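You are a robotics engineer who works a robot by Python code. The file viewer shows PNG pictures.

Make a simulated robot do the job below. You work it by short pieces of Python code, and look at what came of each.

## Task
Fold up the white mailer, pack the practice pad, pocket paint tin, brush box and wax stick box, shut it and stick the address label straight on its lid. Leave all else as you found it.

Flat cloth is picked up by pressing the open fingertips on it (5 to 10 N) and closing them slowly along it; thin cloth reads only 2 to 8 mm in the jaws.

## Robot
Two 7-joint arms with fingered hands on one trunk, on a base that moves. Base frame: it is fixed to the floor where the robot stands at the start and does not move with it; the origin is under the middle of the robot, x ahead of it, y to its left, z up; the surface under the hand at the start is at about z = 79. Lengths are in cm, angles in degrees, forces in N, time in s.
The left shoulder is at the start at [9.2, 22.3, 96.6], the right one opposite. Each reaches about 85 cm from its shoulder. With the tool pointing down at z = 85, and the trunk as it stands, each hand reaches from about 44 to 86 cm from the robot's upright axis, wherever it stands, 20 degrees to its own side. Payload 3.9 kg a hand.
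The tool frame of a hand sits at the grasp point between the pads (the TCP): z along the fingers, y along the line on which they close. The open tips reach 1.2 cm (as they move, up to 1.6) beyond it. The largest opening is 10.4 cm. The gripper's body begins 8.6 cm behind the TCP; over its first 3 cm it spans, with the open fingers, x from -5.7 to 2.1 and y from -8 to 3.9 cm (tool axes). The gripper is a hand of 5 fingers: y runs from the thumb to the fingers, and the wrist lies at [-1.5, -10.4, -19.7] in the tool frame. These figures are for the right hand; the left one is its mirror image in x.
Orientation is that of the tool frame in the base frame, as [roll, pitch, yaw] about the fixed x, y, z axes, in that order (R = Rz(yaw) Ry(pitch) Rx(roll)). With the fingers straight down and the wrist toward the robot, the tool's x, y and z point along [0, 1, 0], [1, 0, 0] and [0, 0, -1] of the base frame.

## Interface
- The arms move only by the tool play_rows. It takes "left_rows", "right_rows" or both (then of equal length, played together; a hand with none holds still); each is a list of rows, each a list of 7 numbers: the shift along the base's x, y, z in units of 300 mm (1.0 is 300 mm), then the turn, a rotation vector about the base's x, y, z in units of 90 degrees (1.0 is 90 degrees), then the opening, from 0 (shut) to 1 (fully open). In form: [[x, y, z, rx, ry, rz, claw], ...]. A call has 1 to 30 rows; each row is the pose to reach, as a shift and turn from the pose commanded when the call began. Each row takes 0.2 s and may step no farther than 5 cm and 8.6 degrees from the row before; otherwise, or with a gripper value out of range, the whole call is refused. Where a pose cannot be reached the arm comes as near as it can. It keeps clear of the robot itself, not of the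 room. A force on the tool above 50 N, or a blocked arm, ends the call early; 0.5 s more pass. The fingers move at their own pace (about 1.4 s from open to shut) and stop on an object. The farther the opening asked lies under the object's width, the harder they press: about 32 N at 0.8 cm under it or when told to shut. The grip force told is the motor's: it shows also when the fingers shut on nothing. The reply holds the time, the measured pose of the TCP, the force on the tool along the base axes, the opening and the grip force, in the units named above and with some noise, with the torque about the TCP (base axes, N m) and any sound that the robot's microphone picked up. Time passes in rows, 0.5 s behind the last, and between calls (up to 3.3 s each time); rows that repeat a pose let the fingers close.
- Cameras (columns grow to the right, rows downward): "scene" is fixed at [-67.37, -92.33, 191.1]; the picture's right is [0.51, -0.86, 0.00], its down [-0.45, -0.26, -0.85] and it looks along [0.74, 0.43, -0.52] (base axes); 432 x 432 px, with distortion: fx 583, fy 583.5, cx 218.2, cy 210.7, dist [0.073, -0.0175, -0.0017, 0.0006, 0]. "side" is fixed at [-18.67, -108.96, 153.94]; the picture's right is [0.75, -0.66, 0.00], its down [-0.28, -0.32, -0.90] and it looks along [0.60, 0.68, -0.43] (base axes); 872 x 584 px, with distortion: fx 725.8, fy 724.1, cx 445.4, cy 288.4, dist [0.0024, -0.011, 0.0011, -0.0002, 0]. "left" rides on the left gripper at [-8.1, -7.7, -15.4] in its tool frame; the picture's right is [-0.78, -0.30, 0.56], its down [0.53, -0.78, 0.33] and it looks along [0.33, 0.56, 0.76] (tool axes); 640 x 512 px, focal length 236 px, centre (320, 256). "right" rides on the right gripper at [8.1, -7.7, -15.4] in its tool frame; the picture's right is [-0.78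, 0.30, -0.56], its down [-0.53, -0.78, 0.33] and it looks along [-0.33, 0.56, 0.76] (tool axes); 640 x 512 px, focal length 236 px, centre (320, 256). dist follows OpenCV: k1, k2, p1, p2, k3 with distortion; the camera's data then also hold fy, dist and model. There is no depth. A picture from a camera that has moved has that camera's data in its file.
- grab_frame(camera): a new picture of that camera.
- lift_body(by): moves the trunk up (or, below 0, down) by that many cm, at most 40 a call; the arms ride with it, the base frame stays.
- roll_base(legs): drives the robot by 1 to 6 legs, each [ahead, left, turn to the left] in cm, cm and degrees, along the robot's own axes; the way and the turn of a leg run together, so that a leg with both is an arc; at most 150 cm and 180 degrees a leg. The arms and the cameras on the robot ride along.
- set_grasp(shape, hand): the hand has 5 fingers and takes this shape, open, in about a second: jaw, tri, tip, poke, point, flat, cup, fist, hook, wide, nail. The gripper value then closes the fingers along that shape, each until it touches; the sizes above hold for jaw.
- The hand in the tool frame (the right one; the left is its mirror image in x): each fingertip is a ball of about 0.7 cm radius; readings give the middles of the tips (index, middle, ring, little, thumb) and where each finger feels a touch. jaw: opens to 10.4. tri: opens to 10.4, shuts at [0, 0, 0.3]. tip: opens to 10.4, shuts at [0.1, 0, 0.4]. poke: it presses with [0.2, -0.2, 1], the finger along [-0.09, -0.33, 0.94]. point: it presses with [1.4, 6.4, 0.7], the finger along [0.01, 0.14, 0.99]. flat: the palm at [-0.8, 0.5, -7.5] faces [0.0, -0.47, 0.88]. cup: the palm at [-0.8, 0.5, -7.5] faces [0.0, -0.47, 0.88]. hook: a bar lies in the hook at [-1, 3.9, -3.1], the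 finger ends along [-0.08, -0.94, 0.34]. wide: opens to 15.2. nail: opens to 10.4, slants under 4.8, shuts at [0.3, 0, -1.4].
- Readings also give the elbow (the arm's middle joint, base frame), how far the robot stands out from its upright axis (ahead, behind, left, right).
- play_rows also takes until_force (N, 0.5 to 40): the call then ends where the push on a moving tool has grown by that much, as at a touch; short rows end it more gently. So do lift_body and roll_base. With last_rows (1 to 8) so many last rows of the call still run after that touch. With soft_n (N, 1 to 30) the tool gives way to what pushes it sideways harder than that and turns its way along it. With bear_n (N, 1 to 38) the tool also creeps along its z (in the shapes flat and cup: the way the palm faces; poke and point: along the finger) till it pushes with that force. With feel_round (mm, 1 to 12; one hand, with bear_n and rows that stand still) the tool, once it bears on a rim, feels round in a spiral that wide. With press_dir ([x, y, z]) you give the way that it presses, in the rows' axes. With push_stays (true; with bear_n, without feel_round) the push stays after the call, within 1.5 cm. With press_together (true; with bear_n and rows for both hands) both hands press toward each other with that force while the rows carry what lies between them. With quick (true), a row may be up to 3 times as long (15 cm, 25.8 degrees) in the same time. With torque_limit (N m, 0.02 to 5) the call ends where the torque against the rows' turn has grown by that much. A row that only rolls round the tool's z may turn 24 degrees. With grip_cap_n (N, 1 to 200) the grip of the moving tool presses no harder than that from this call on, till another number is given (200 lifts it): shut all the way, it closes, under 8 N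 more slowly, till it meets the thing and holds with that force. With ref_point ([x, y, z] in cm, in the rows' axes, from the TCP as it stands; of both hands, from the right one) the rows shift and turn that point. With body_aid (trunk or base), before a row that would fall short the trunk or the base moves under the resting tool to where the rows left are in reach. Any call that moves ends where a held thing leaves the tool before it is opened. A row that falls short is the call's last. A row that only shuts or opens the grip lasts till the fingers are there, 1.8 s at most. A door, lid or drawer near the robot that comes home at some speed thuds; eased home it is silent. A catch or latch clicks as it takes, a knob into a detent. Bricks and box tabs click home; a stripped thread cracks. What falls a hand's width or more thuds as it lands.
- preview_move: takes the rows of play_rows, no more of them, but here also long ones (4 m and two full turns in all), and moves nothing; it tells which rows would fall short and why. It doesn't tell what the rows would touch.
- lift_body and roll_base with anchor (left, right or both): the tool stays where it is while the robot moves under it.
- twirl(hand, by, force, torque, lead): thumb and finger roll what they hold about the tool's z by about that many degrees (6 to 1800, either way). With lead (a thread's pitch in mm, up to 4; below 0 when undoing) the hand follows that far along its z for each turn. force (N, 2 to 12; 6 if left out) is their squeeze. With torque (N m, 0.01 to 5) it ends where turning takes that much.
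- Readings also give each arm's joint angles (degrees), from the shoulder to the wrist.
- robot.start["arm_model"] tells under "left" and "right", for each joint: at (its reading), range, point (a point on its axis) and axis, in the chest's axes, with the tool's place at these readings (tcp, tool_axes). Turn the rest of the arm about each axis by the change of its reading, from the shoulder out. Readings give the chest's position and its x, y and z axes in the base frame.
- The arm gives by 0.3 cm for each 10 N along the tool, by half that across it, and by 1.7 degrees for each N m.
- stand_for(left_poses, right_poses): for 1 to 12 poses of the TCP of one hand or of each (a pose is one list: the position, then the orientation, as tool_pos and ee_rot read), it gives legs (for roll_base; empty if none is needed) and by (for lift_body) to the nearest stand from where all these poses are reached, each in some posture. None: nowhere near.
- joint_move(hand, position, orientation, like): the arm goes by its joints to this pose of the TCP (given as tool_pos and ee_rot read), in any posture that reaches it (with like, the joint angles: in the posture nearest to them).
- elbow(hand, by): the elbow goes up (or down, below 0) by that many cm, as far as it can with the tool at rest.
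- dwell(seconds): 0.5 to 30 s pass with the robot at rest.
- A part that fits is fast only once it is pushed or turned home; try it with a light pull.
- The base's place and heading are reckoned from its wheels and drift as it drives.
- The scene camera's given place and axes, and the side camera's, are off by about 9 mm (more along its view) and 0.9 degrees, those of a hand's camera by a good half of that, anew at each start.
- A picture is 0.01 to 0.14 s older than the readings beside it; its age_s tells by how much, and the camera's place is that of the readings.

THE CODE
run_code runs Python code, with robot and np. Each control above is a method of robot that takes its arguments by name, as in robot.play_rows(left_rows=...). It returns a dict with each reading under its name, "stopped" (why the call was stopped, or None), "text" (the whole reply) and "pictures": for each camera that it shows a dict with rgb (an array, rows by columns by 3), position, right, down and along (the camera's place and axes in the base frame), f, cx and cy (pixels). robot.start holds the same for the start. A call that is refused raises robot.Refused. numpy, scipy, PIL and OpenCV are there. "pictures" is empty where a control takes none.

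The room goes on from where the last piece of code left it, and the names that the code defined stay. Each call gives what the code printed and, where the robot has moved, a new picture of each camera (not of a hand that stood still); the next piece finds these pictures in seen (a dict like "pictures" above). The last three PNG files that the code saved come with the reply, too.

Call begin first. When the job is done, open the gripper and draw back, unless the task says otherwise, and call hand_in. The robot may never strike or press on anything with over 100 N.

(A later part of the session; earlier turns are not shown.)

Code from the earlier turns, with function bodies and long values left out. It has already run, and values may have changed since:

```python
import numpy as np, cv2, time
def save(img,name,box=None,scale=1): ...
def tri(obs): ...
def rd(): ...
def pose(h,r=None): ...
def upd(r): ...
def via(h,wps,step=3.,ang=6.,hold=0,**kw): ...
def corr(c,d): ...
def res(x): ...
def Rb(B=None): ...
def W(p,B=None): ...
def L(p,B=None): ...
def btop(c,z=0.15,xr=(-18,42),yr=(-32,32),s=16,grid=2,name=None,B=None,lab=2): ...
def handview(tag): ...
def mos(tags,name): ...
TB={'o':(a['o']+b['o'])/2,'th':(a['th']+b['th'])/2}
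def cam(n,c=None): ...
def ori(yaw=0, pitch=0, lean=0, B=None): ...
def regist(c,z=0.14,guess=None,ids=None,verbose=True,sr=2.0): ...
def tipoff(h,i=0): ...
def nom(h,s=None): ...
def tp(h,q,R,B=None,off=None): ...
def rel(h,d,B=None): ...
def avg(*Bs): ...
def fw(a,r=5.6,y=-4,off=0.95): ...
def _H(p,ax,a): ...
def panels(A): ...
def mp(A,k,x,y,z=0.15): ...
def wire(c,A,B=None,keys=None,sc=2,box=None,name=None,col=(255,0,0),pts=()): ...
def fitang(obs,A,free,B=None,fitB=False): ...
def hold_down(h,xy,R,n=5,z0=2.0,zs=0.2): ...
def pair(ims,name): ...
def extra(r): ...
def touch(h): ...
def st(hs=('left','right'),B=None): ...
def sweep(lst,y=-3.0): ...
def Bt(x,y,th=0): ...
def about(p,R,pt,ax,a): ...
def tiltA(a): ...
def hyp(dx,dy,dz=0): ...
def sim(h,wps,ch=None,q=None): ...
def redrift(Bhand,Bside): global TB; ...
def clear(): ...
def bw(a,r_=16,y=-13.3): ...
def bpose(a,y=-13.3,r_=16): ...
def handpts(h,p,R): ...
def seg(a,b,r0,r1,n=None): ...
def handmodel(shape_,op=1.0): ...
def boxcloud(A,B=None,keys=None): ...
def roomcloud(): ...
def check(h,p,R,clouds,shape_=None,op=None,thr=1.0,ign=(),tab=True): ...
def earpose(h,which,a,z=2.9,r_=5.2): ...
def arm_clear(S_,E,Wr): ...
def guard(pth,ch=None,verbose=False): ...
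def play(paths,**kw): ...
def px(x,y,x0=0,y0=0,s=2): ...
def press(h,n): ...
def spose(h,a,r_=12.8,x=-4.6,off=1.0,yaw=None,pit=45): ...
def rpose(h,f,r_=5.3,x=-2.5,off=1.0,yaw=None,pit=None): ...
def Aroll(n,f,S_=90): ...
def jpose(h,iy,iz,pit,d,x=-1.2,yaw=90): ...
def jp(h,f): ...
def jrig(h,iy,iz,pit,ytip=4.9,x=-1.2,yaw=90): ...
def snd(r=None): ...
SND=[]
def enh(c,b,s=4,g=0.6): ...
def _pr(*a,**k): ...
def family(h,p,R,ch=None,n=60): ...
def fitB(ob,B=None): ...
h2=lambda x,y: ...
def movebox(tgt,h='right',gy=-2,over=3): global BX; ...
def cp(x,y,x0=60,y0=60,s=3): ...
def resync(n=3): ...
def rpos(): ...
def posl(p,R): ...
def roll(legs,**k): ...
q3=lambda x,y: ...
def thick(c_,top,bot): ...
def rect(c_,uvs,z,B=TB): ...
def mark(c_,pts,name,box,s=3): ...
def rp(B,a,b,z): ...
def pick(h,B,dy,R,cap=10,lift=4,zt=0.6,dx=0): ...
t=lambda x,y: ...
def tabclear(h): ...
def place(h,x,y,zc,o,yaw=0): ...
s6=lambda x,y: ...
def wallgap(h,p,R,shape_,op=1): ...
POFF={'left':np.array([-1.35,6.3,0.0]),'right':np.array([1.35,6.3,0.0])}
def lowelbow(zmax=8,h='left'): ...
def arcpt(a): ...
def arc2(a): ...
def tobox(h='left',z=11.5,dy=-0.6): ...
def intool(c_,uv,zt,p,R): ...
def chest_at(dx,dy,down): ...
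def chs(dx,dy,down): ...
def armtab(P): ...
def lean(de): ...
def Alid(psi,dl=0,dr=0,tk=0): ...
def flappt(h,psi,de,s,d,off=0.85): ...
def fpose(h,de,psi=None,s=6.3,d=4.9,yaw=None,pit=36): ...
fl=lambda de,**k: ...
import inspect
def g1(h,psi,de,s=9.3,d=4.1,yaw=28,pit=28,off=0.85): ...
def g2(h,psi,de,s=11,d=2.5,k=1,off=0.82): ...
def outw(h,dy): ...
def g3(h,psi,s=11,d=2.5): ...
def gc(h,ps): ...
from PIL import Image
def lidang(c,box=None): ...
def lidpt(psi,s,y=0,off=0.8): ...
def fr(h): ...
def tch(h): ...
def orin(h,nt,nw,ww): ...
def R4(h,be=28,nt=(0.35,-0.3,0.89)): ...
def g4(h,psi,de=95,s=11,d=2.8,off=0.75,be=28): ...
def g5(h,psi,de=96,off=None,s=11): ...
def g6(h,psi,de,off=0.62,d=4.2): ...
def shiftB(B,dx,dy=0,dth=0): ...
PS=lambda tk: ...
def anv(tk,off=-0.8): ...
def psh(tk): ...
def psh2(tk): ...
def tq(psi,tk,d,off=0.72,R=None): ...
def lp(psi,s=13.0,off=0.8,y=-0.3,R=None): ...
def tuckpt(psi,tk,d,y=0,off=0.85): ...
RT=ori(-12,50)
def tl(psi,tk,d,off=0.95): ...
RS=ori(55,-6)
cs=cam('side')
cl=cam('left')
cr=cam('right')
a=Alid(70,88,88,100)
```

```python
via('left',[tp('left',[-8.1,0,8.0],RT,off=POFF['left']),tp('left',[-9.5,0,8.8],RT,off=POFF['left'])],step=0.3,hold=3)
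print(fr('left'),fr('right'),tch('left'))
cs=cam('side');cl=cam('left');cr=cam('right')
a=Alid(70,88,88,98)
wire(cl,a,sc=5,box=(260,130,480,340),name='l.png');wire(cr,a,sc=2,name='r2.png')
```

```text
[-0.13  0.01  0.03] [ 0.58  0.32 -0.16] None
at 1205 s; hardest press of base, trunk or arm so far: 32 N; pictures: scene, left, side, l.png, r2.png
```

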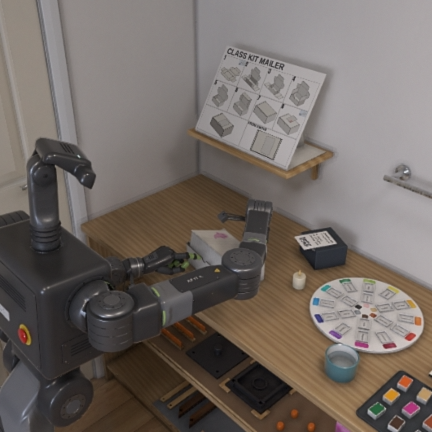

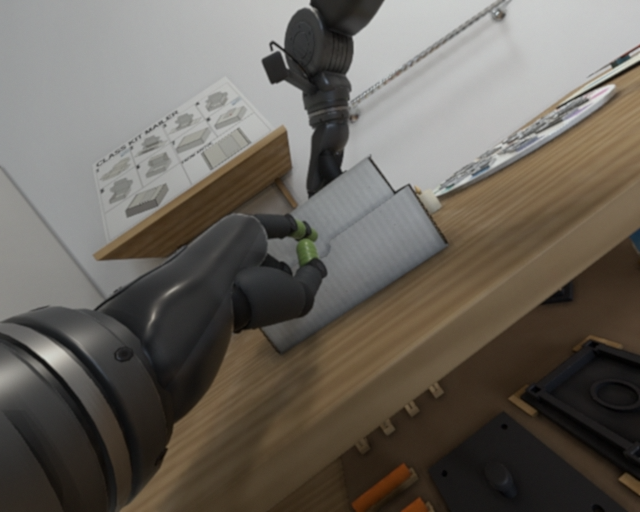

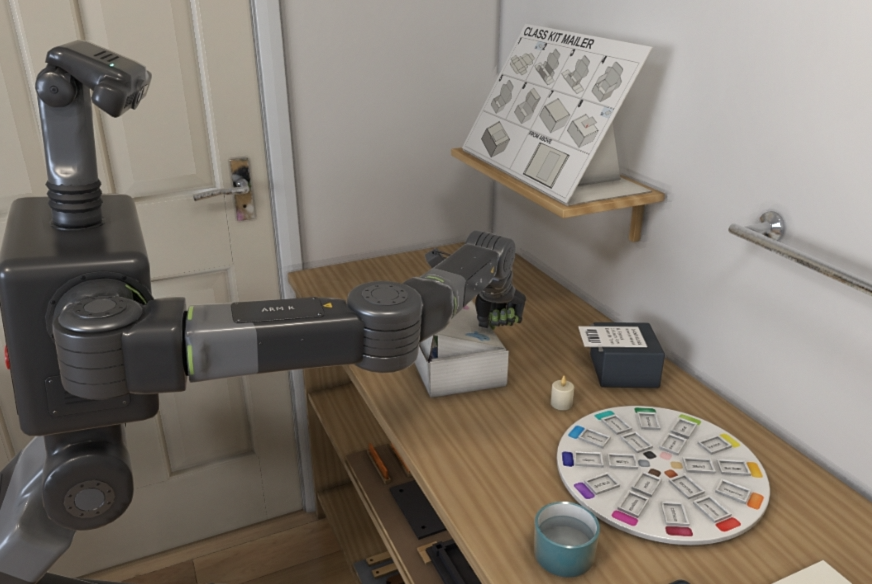

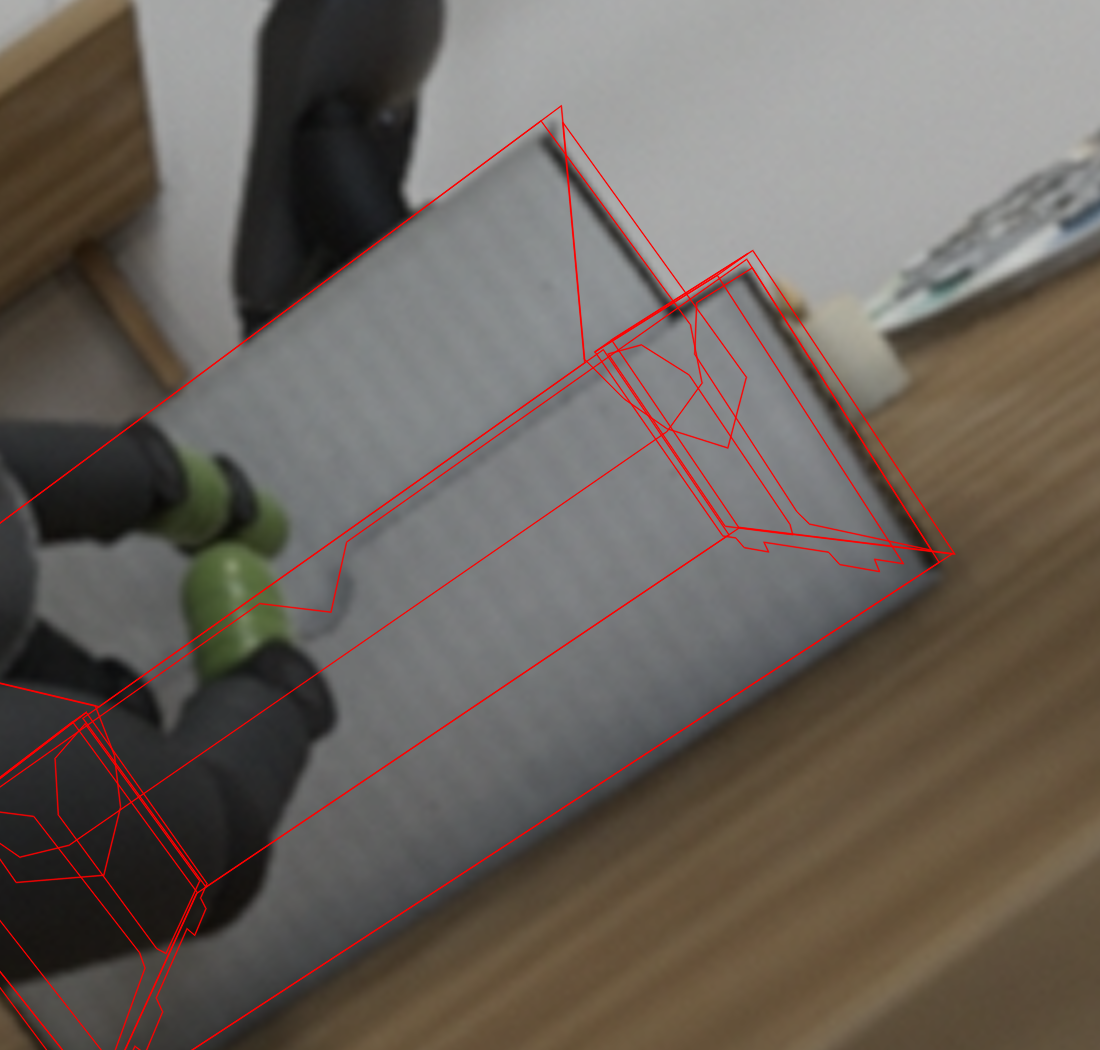

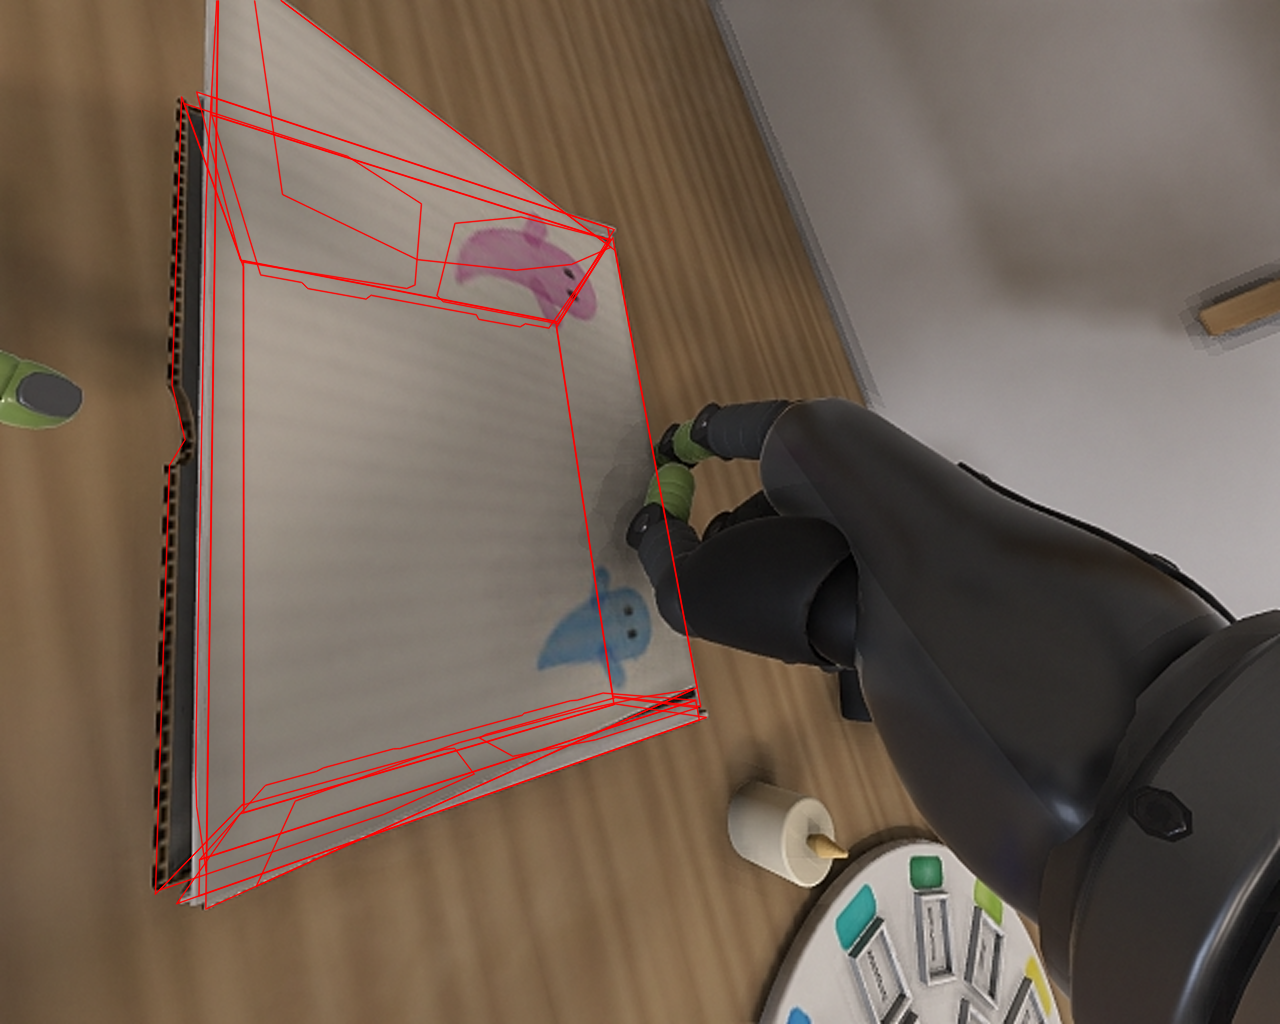

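```python
via('left',[tp('left',[-13,8,12],ori(-18,45),off=POFF['left'])],step=2)
via('right',[tp('right',[8.8,0,7.5],RS,off=POFF['right']),tp('right',[8.5,0,13],RS,off=POFF['right']),lp(66,12.5,2)],step=1.5)
for p in (72,78,83,87,90):
    via('right',[lp(p,12.5)],step=0.4,hold=3);print(p,fr('right'),tch('right'))
    if np.linalg.norm(fr('right'))>8:break
print(SND[-3:])
cs=cam('side');cl=cam('left');cr=cam('right')
a=Alid(p,88,88,90)
wire(cl,a,sc=4,box=(260,110,520,350),name='l.png');save(cr['rgb'],'r.png',(130,90,420,400),3);save(cs['rgb'],'s.png',(370,270,530,410),6)
```

```text
72 [ 0.72 -0.02  1.9 ] [[1.41, 6.2, 0.51], None, None, None, None]
78 [0.93 0.33 1.87] [[1.37, 6.06, 0.49], None, None, None, None]
83 [ 0.47 -0.26  1.57] [[1.39, 6.03, 0.61], None, None, None, None]
87 [ 0.12 -0.22  1.57] [[1.38, 6.27, 0.59], None, None, None, None]
90 [ 0.49 -0.03  1.45] [[1.34, 6.33, 0.55], None, None, None, None]
[(507.1, 'heard', 'click, click'), (638.4, 'click, click')]
at 1218 s; hardest press of base, trunk or arm so far: 32 N; pictures: scene, right, left, side, l.png, r.png, s.png
```

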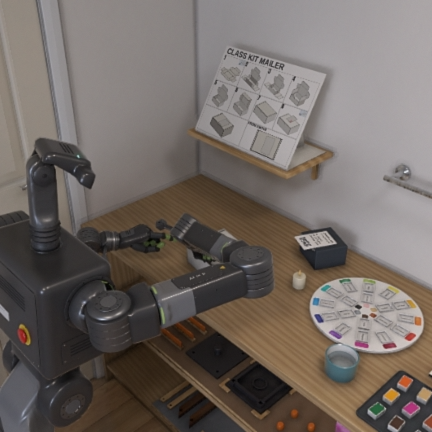

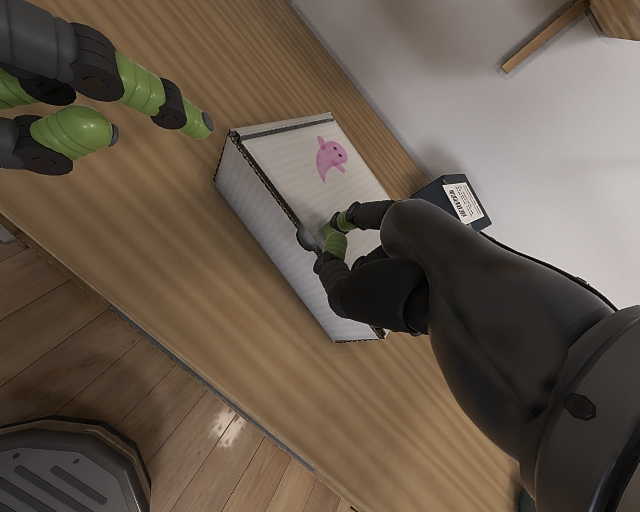

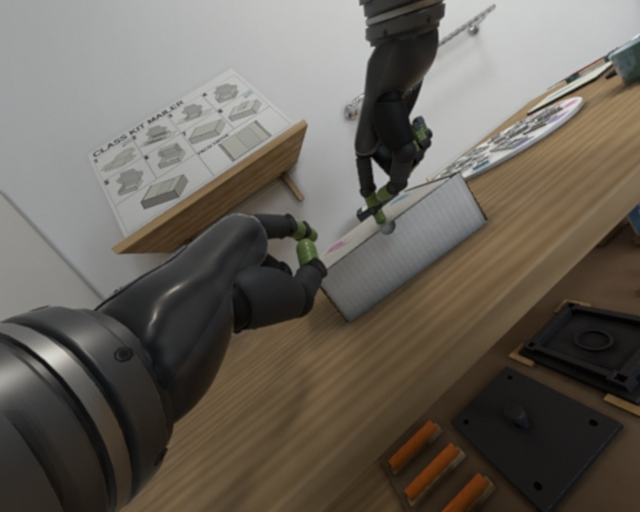

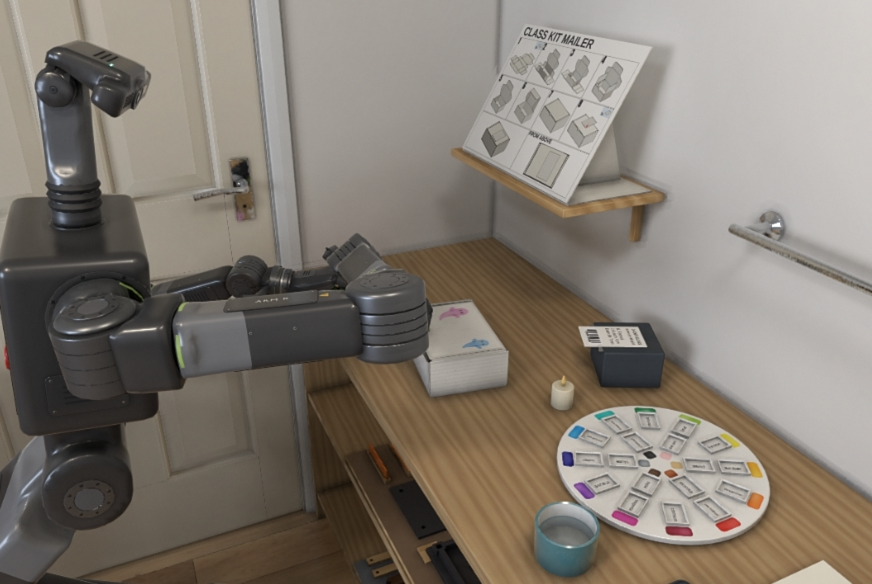

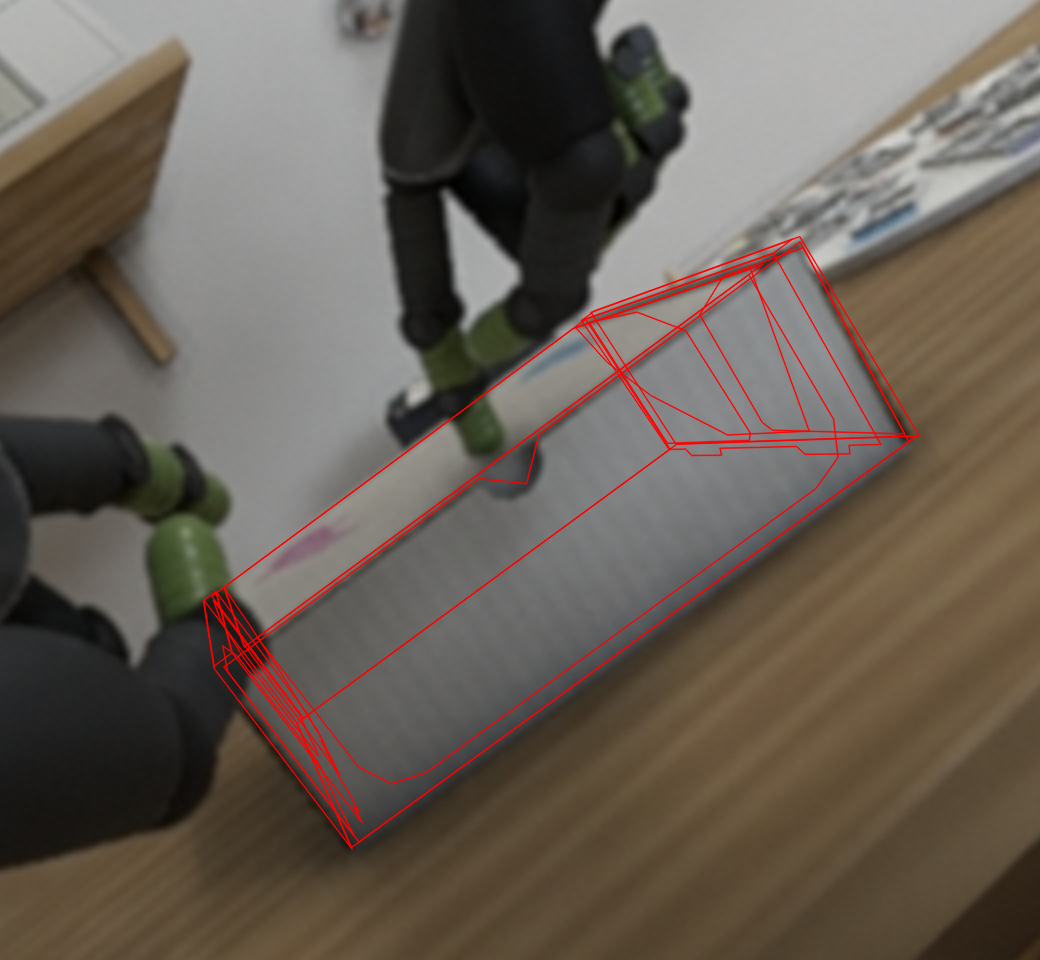

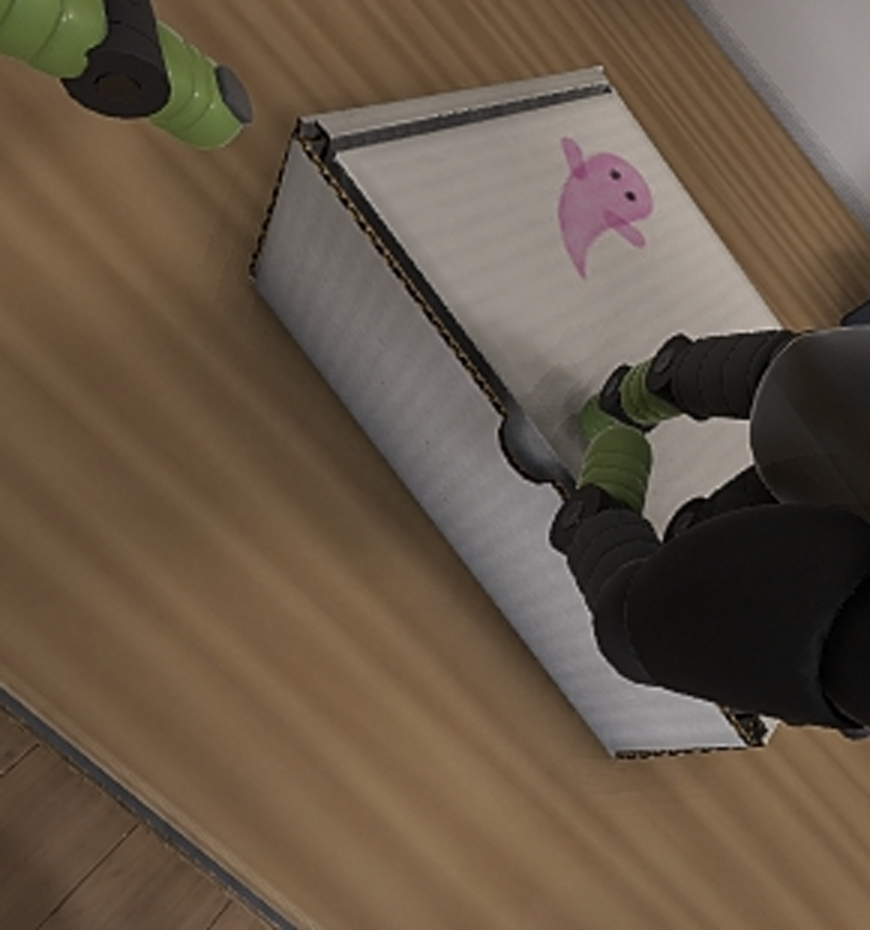

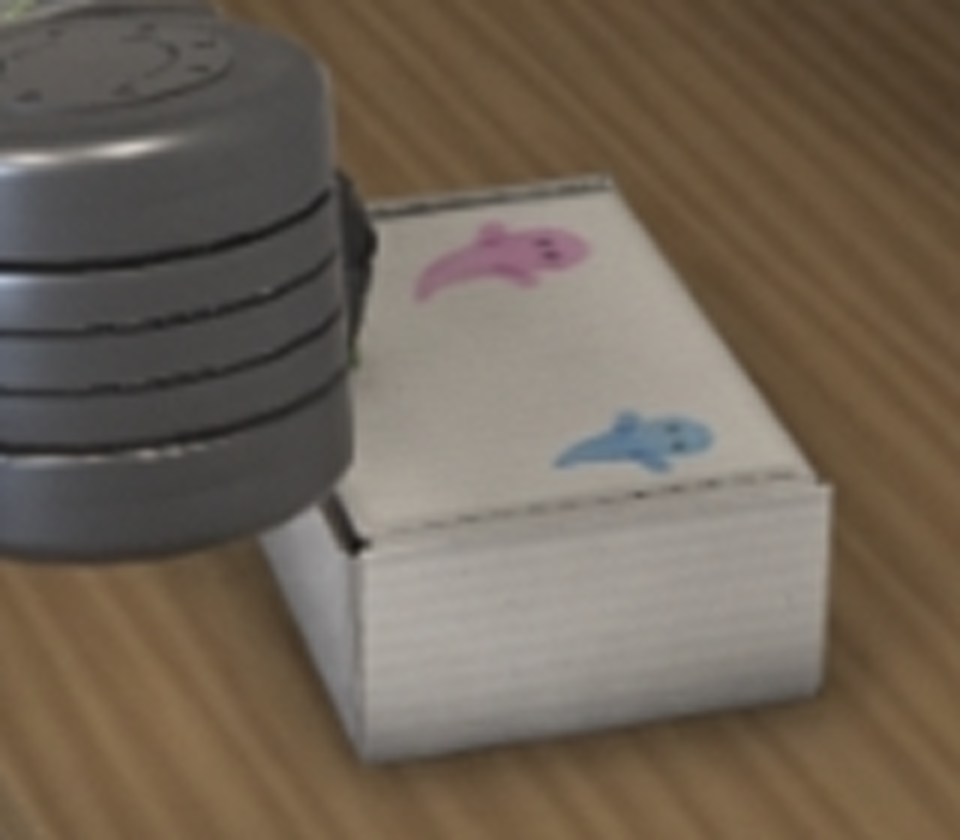

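```python
for p in (91,92,93,94,95):
    via('right',[lp(p,12.5)],step=0.2,hold=3);f=fr('right');print(p,f,L(pose('right')[0]+pose('right')[1].apply(rd()['right_fingertips'][0])))
    if f[2]>4.5:break
r=robot.dwell(seconds=20);upd(r);print(fr('right'),SND[-2:])
cs=cam('side');a0=cs['rgb']
via('right',[lp(88,12.5),lp(80,12.5,1.5)],step=0.4,hold=3);print(fr('right'),tch('right'))
cs=cam('side');cl=cam('left');cr=cam('right')
a=Alid(90,88,88,90)
wire(cl,a,sc=4,box=(260,110,520,350),name='l.png');save(cr['rgb'],'r.png',(130,90,420,400),3)
m=Image.new('RGB',(1540,770));m.paste(Image.fromarray(a0).crop((405,290,515,400)).resize((770,770),Image.BICUBIC),(0,0));m.paste(Image.fromarray(cs['rgb']).crop((405,290,515,400)).resize((770,770),Image.BICUBIC),(770,0));m.save('m.png')
```

```text
91 [ 0.05 -0.03  1.06] [-5.44 -0.28  7.85]
92 [ 0.16 -0.38  2.12] [-5.49 -0.2   7.7 ]
93 [-0.02  0.28  3.59] [-5.33 -0.4   7.67]
94 [-1.33 -0.36  6.65] [-5.34 -0.31  7.61]
[0.11 0.18 6.73] [(507.1, 'heard', 'click, click'), (638.4, 'click, click')]
[-0.23  0.21  0.41] None
at 1246 s; hardest press of base, trunk or arm so far: 32 N; pictures: scene, right, side, l.png, r.png, m.png
```

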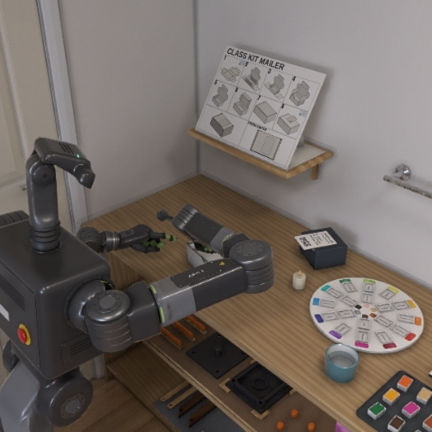

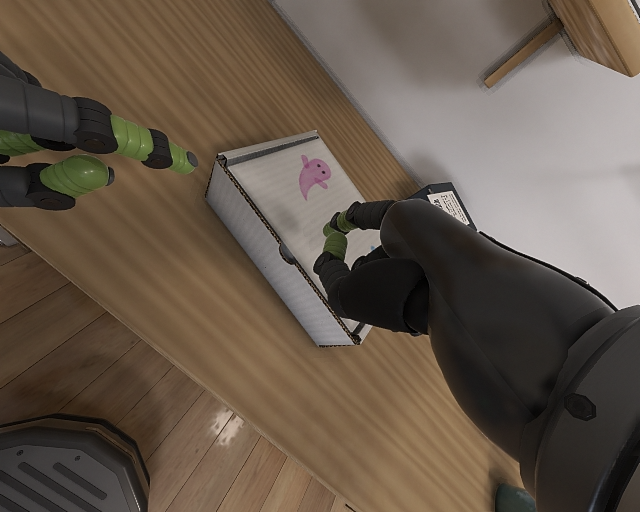

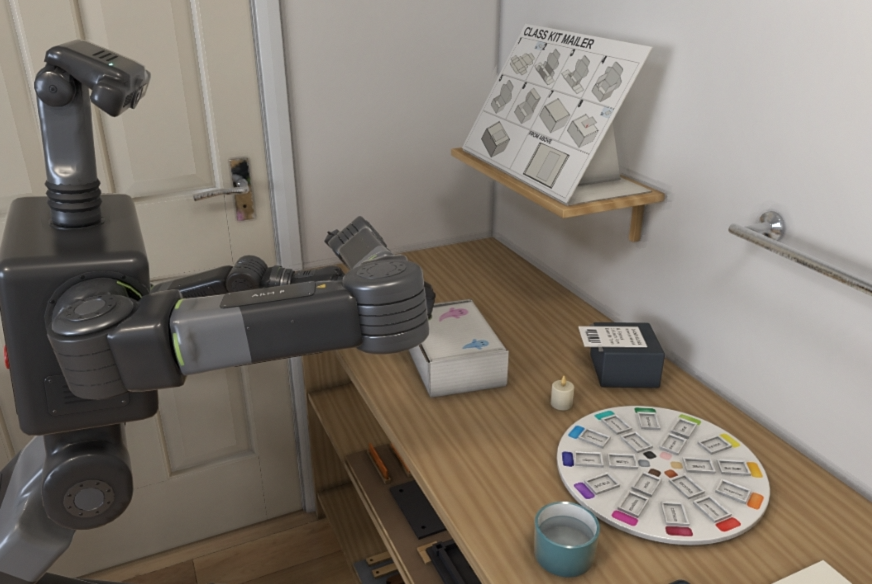

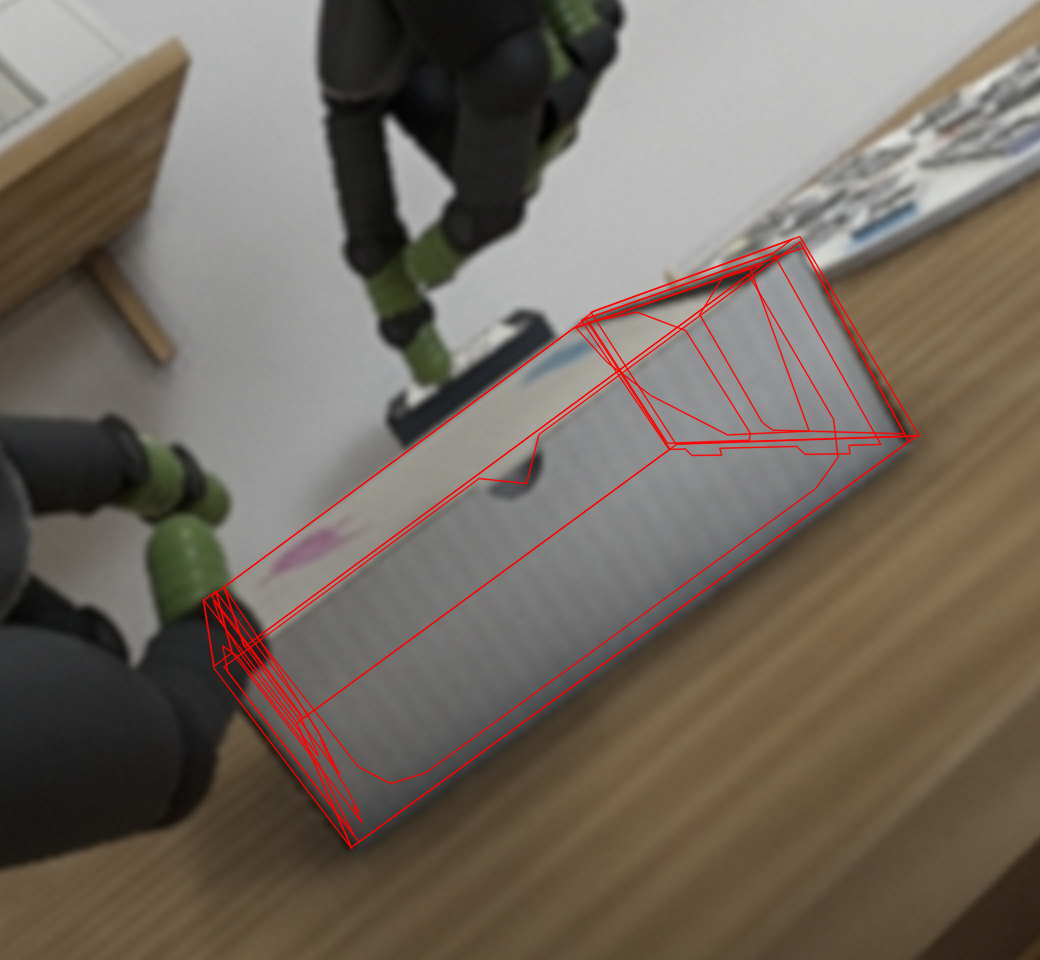

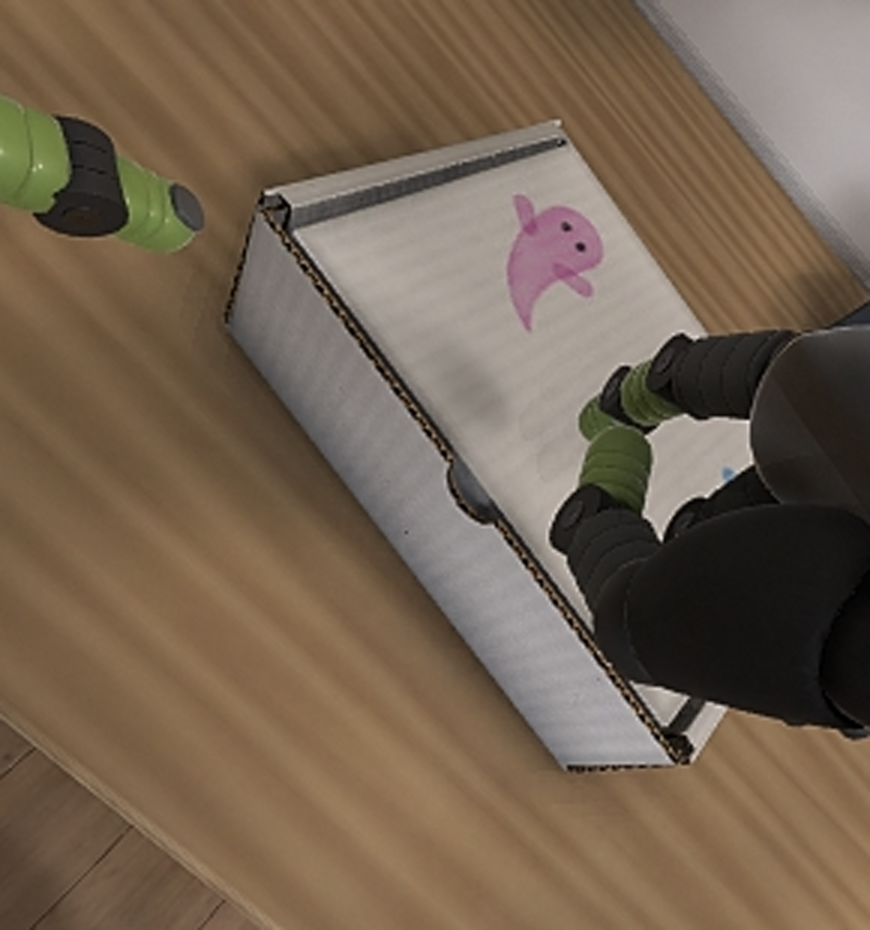

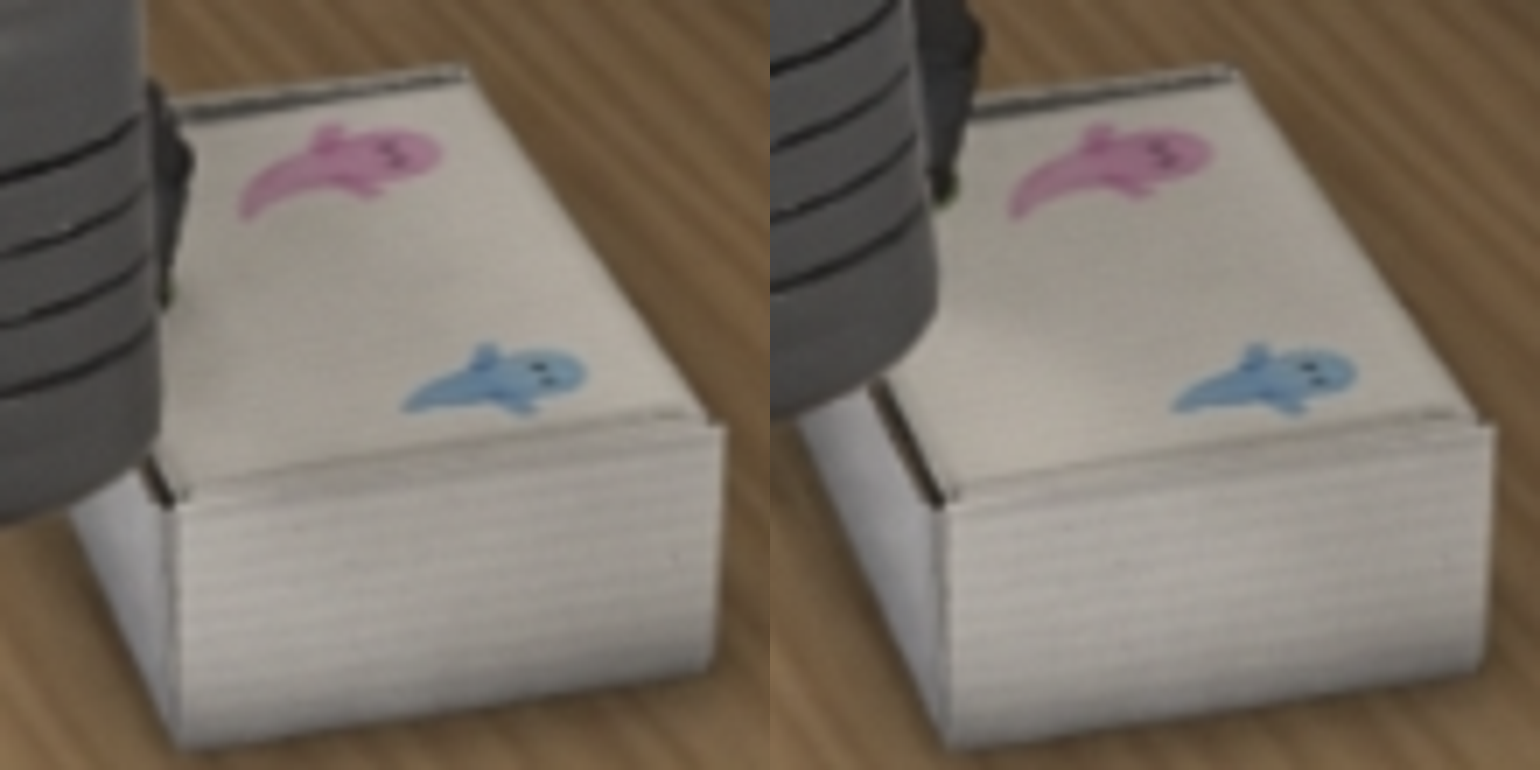

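```python
wl=[(W([-16,6,18],TB),ori(-20,40,0,TB))]
sim('left',wl)
wr=[(W([0,-22,22],TB),ori(5,15,0,TB)),(W([12,-33,21],TB),ori(0,25,0,TB))]
sim('right',wr)
via('left',wl,step=2.5)
via('right',wr,step=2.5,hold=2)
st(B=TB)
c1=cam('right');save(c1['rgb'],'r.png',scale=2)
cs=cam('side');save(cs['rgb'],'s.png',(560,300,680,400),9)
```

```text
left [ -6.  51.  16. 144.  43. -47.  20.] err 0.54 elb [-56.  30.  11.] wr [-34.  15.  26.]
  right [110.  26. -96. 101.  52. -72.  79.] err 0.0 elb [-25. -53.  39.] wr [-15. -25.  38.]
  right [104.  33. -99.  85.  40. -54.  73.] err 0.0 elb [-26. -57.  36.] wr [ -6. -35.  34.]
  >> left hand out of reach, approached as far as the arm can: row 6 (row 6: joint 4 at its end (1 is at the shoulder); short by 2.3 cm and 2.0 degrees)
left tcp [-15.18   5.01  16.29] idx [-11.21   1.97  20.39] thb [-15.28   3.16  20.32] F [-0.2  0.2  0.1] w 0.0 g 0.2 elb [-57.  29.  10.] q [ -6  48  12 144  38 -45  19] 
right tcp [ 12.   -33.05  20.91] idx [ 17.64 -31.65  23.51] thb [ 13.62 -31.4   24.69] F [ 0.5 -0.2  0.4] w 9.59 g 0.1 elb [-26. -57.  36.] q [104  33 -98  85  40 -55  72]
at 1251 s; hardest press of base, trunk or arm so far: 32 N; pictures: scene, right, left, side, r.png, s.png
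```

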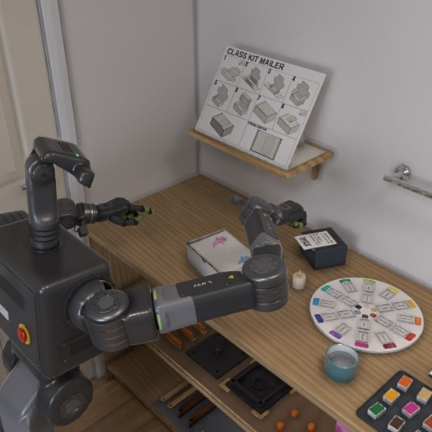

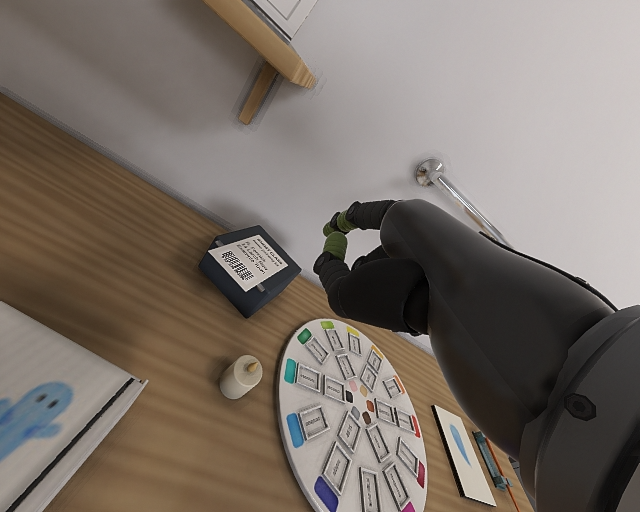

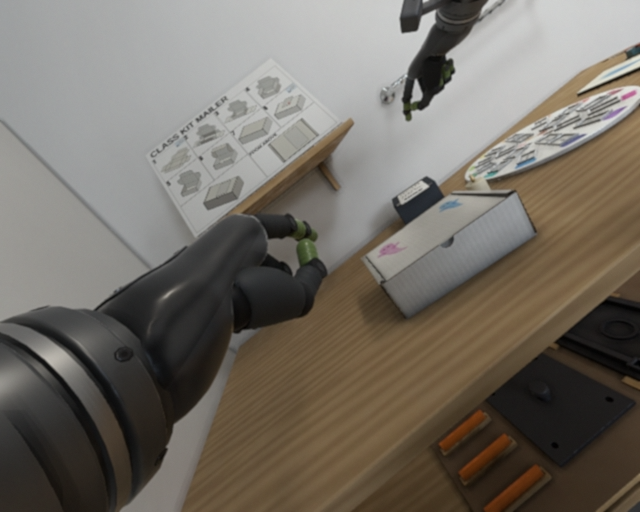

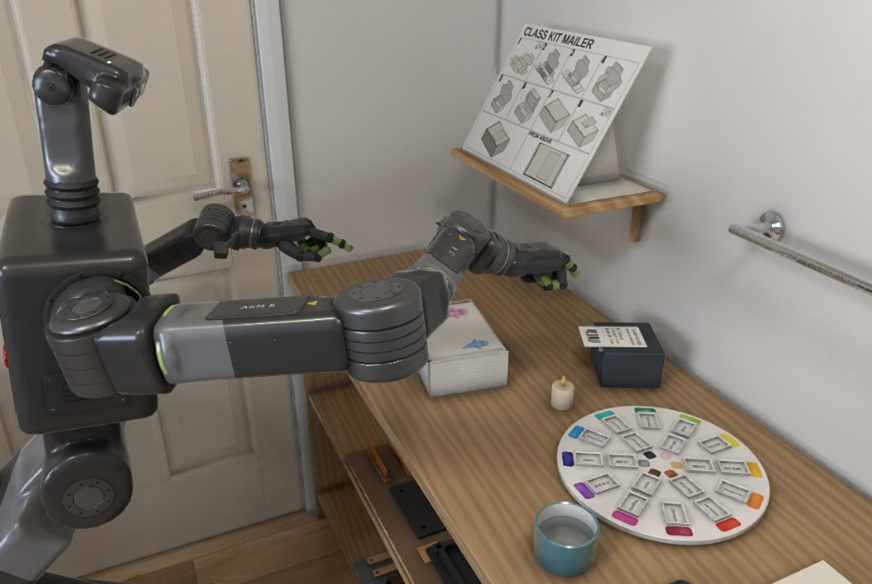

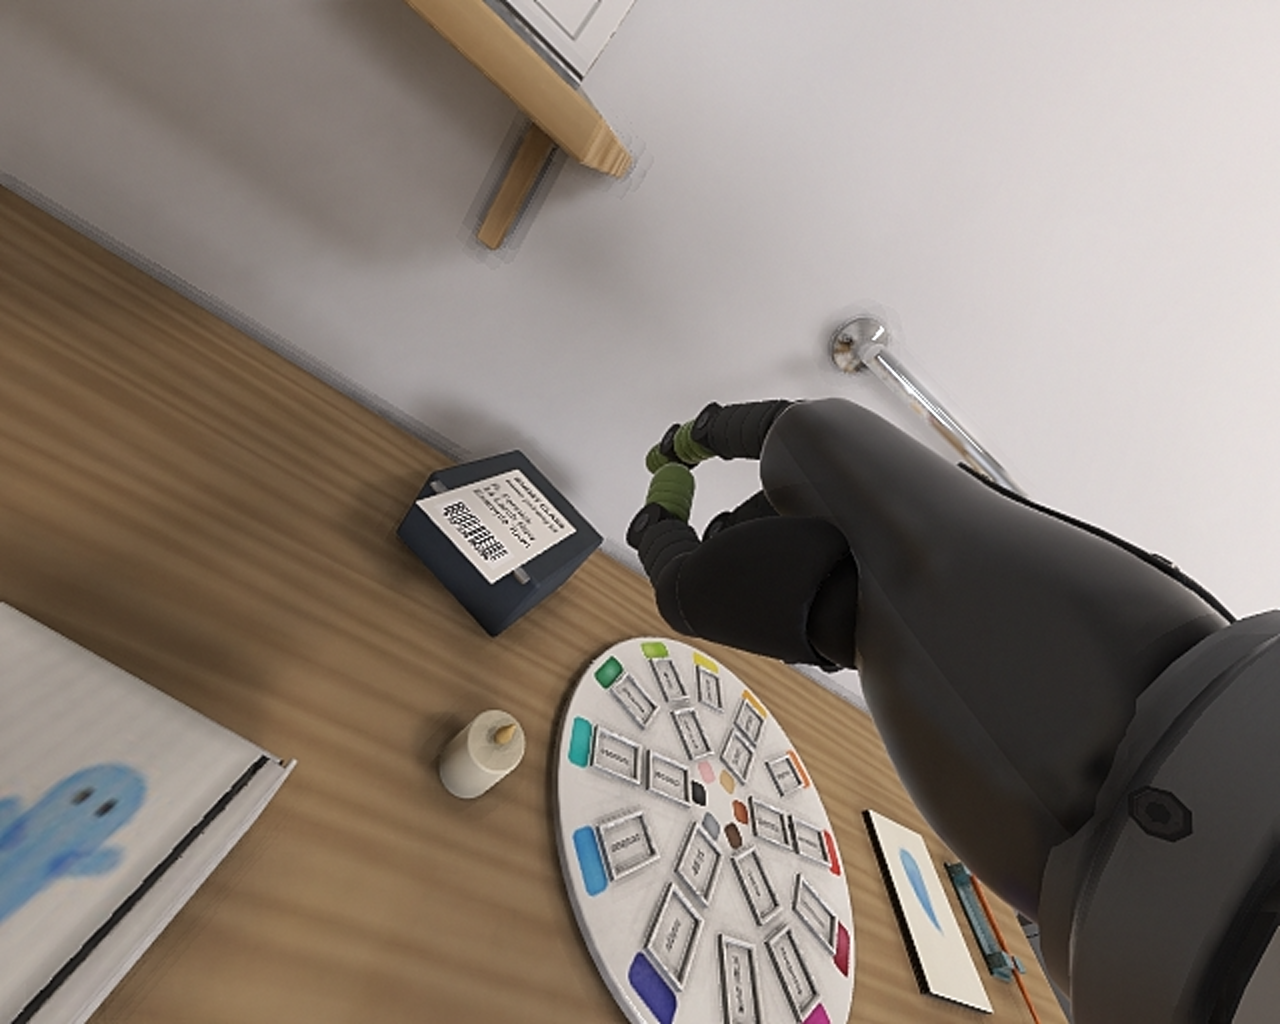

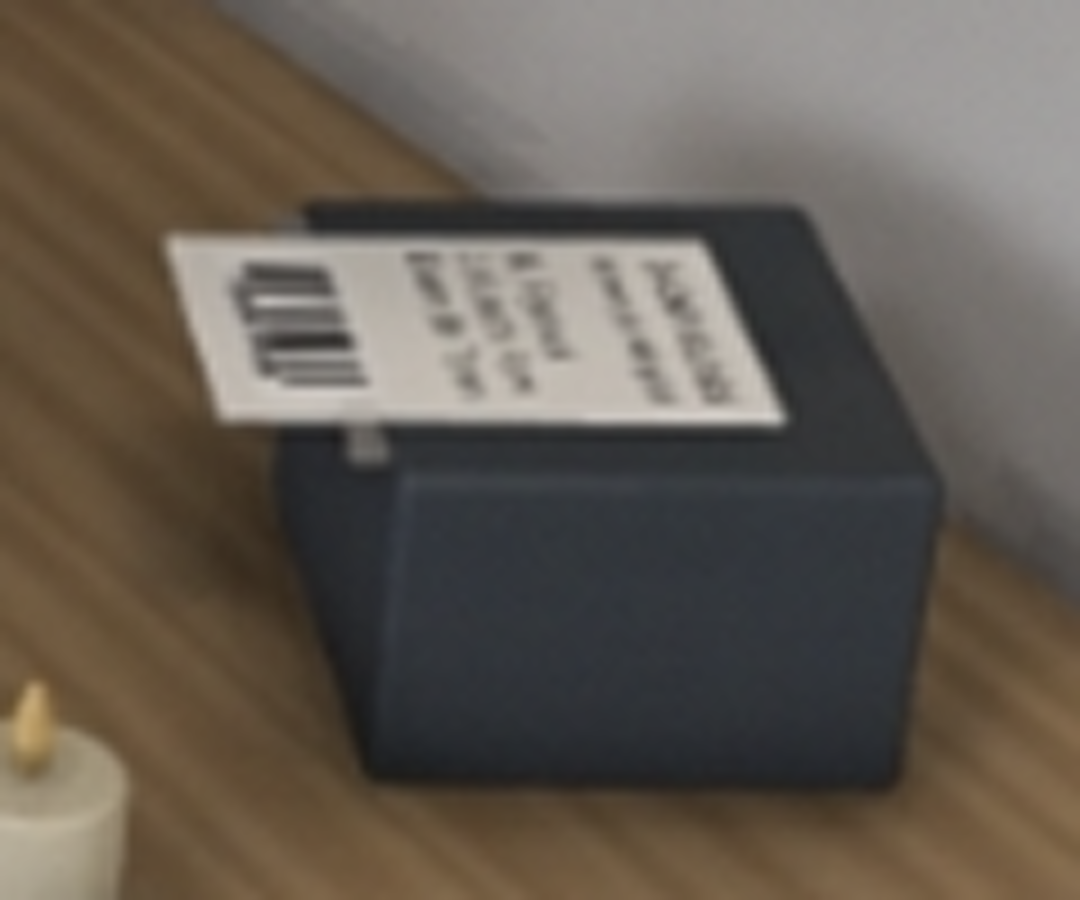

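```python
resync()
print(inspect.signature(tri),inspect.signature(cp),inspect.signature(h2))
S_=[cp(x,y,560,300,9) for x,y in[(163,233),(220,422),(790,425),(703,238)]]
R_=[h2(x,y) for x,y in[(416,501),(491,583),(577,530),(518,470)]]
for a,b in zip(S_,R_):
    o=tri([(cs,a),(c1,b)]) if True else None
    print(o)
wr=[(W([22,-38,17],TB),ori(5,12,0,TB))];sim('right',wr)
```

```text
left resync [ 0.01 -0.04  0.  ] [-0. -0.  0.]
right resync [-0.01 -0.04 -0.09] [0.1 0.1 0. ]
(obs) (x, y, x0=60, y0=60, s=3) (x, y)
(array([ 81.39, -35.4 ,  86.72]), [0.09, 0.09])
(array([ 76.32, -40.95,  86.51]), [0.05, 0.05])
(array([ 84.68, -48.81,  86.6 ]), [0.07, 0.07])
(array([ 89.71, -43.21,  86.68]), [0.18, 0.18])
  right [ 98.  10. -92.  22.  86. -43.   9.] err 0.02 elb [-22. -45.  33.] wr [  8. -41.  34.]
at 1253 s; hardest press of base, trunk or arm so far: 32 N; pictures: scene, side
```

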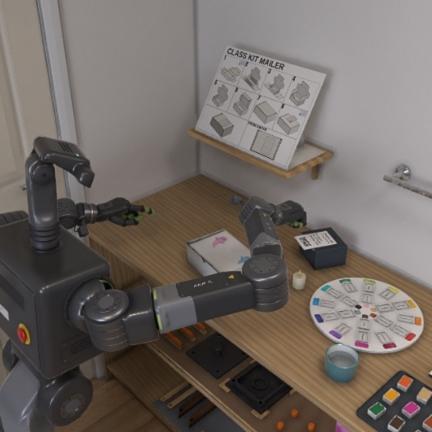

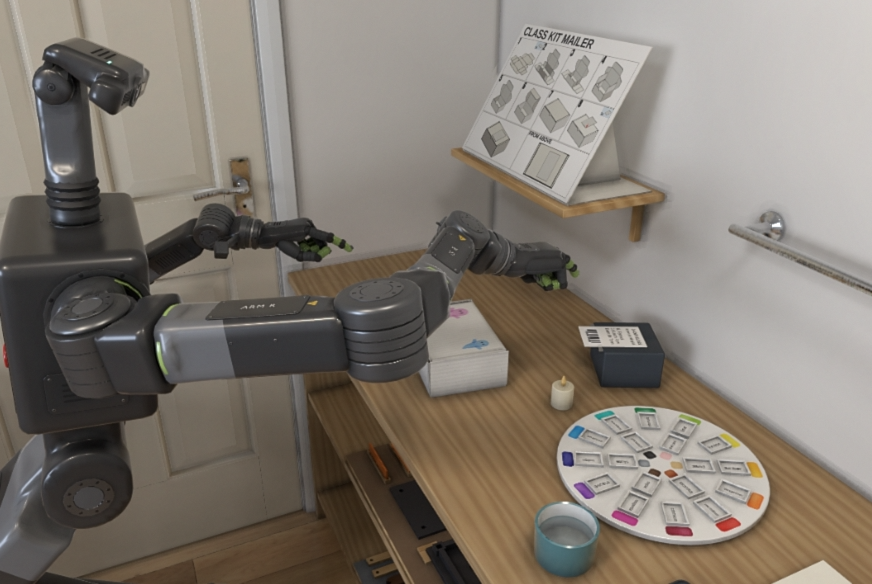

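```python
LC=np.array([tri([(cs,a),(c1,b)])[0] for a,b in zip(S_,R_)]);print(L(LC,TB).round(2))
print([np.linalg.norm(LC[i]-LC[(i+1)%4]).round(2) for i in range(4)])
e=L(LC,TB);d=(e[2]+e[3]-e[0]-e[1])/2;print('heading',np.degrees(np.arctan2(d[1],d[0])))
via('right',[(W([20,-36,17],TB),ori(5,14,0,TB))],step=2,hold=3)
c2=cam('right');save(c2['rgb'],'r.png',(170,150,390,400),5)
```

```text
[[ 25.2  -23.59   7.72]
 [ 21.98 -30.38   7.51]
 [ 32.27 -35.45   7.6 ]
 [ 35.44 -28.63   7.68]]
[np.float64(7.52), np.float64(11.47), np.float64(7.52), np.float64(11.41)]
heading -26.216397427751836
at 1255 s; hardest press of base, trunk or arm so far: 32 N; pictures: scene, right, side, r.png
```

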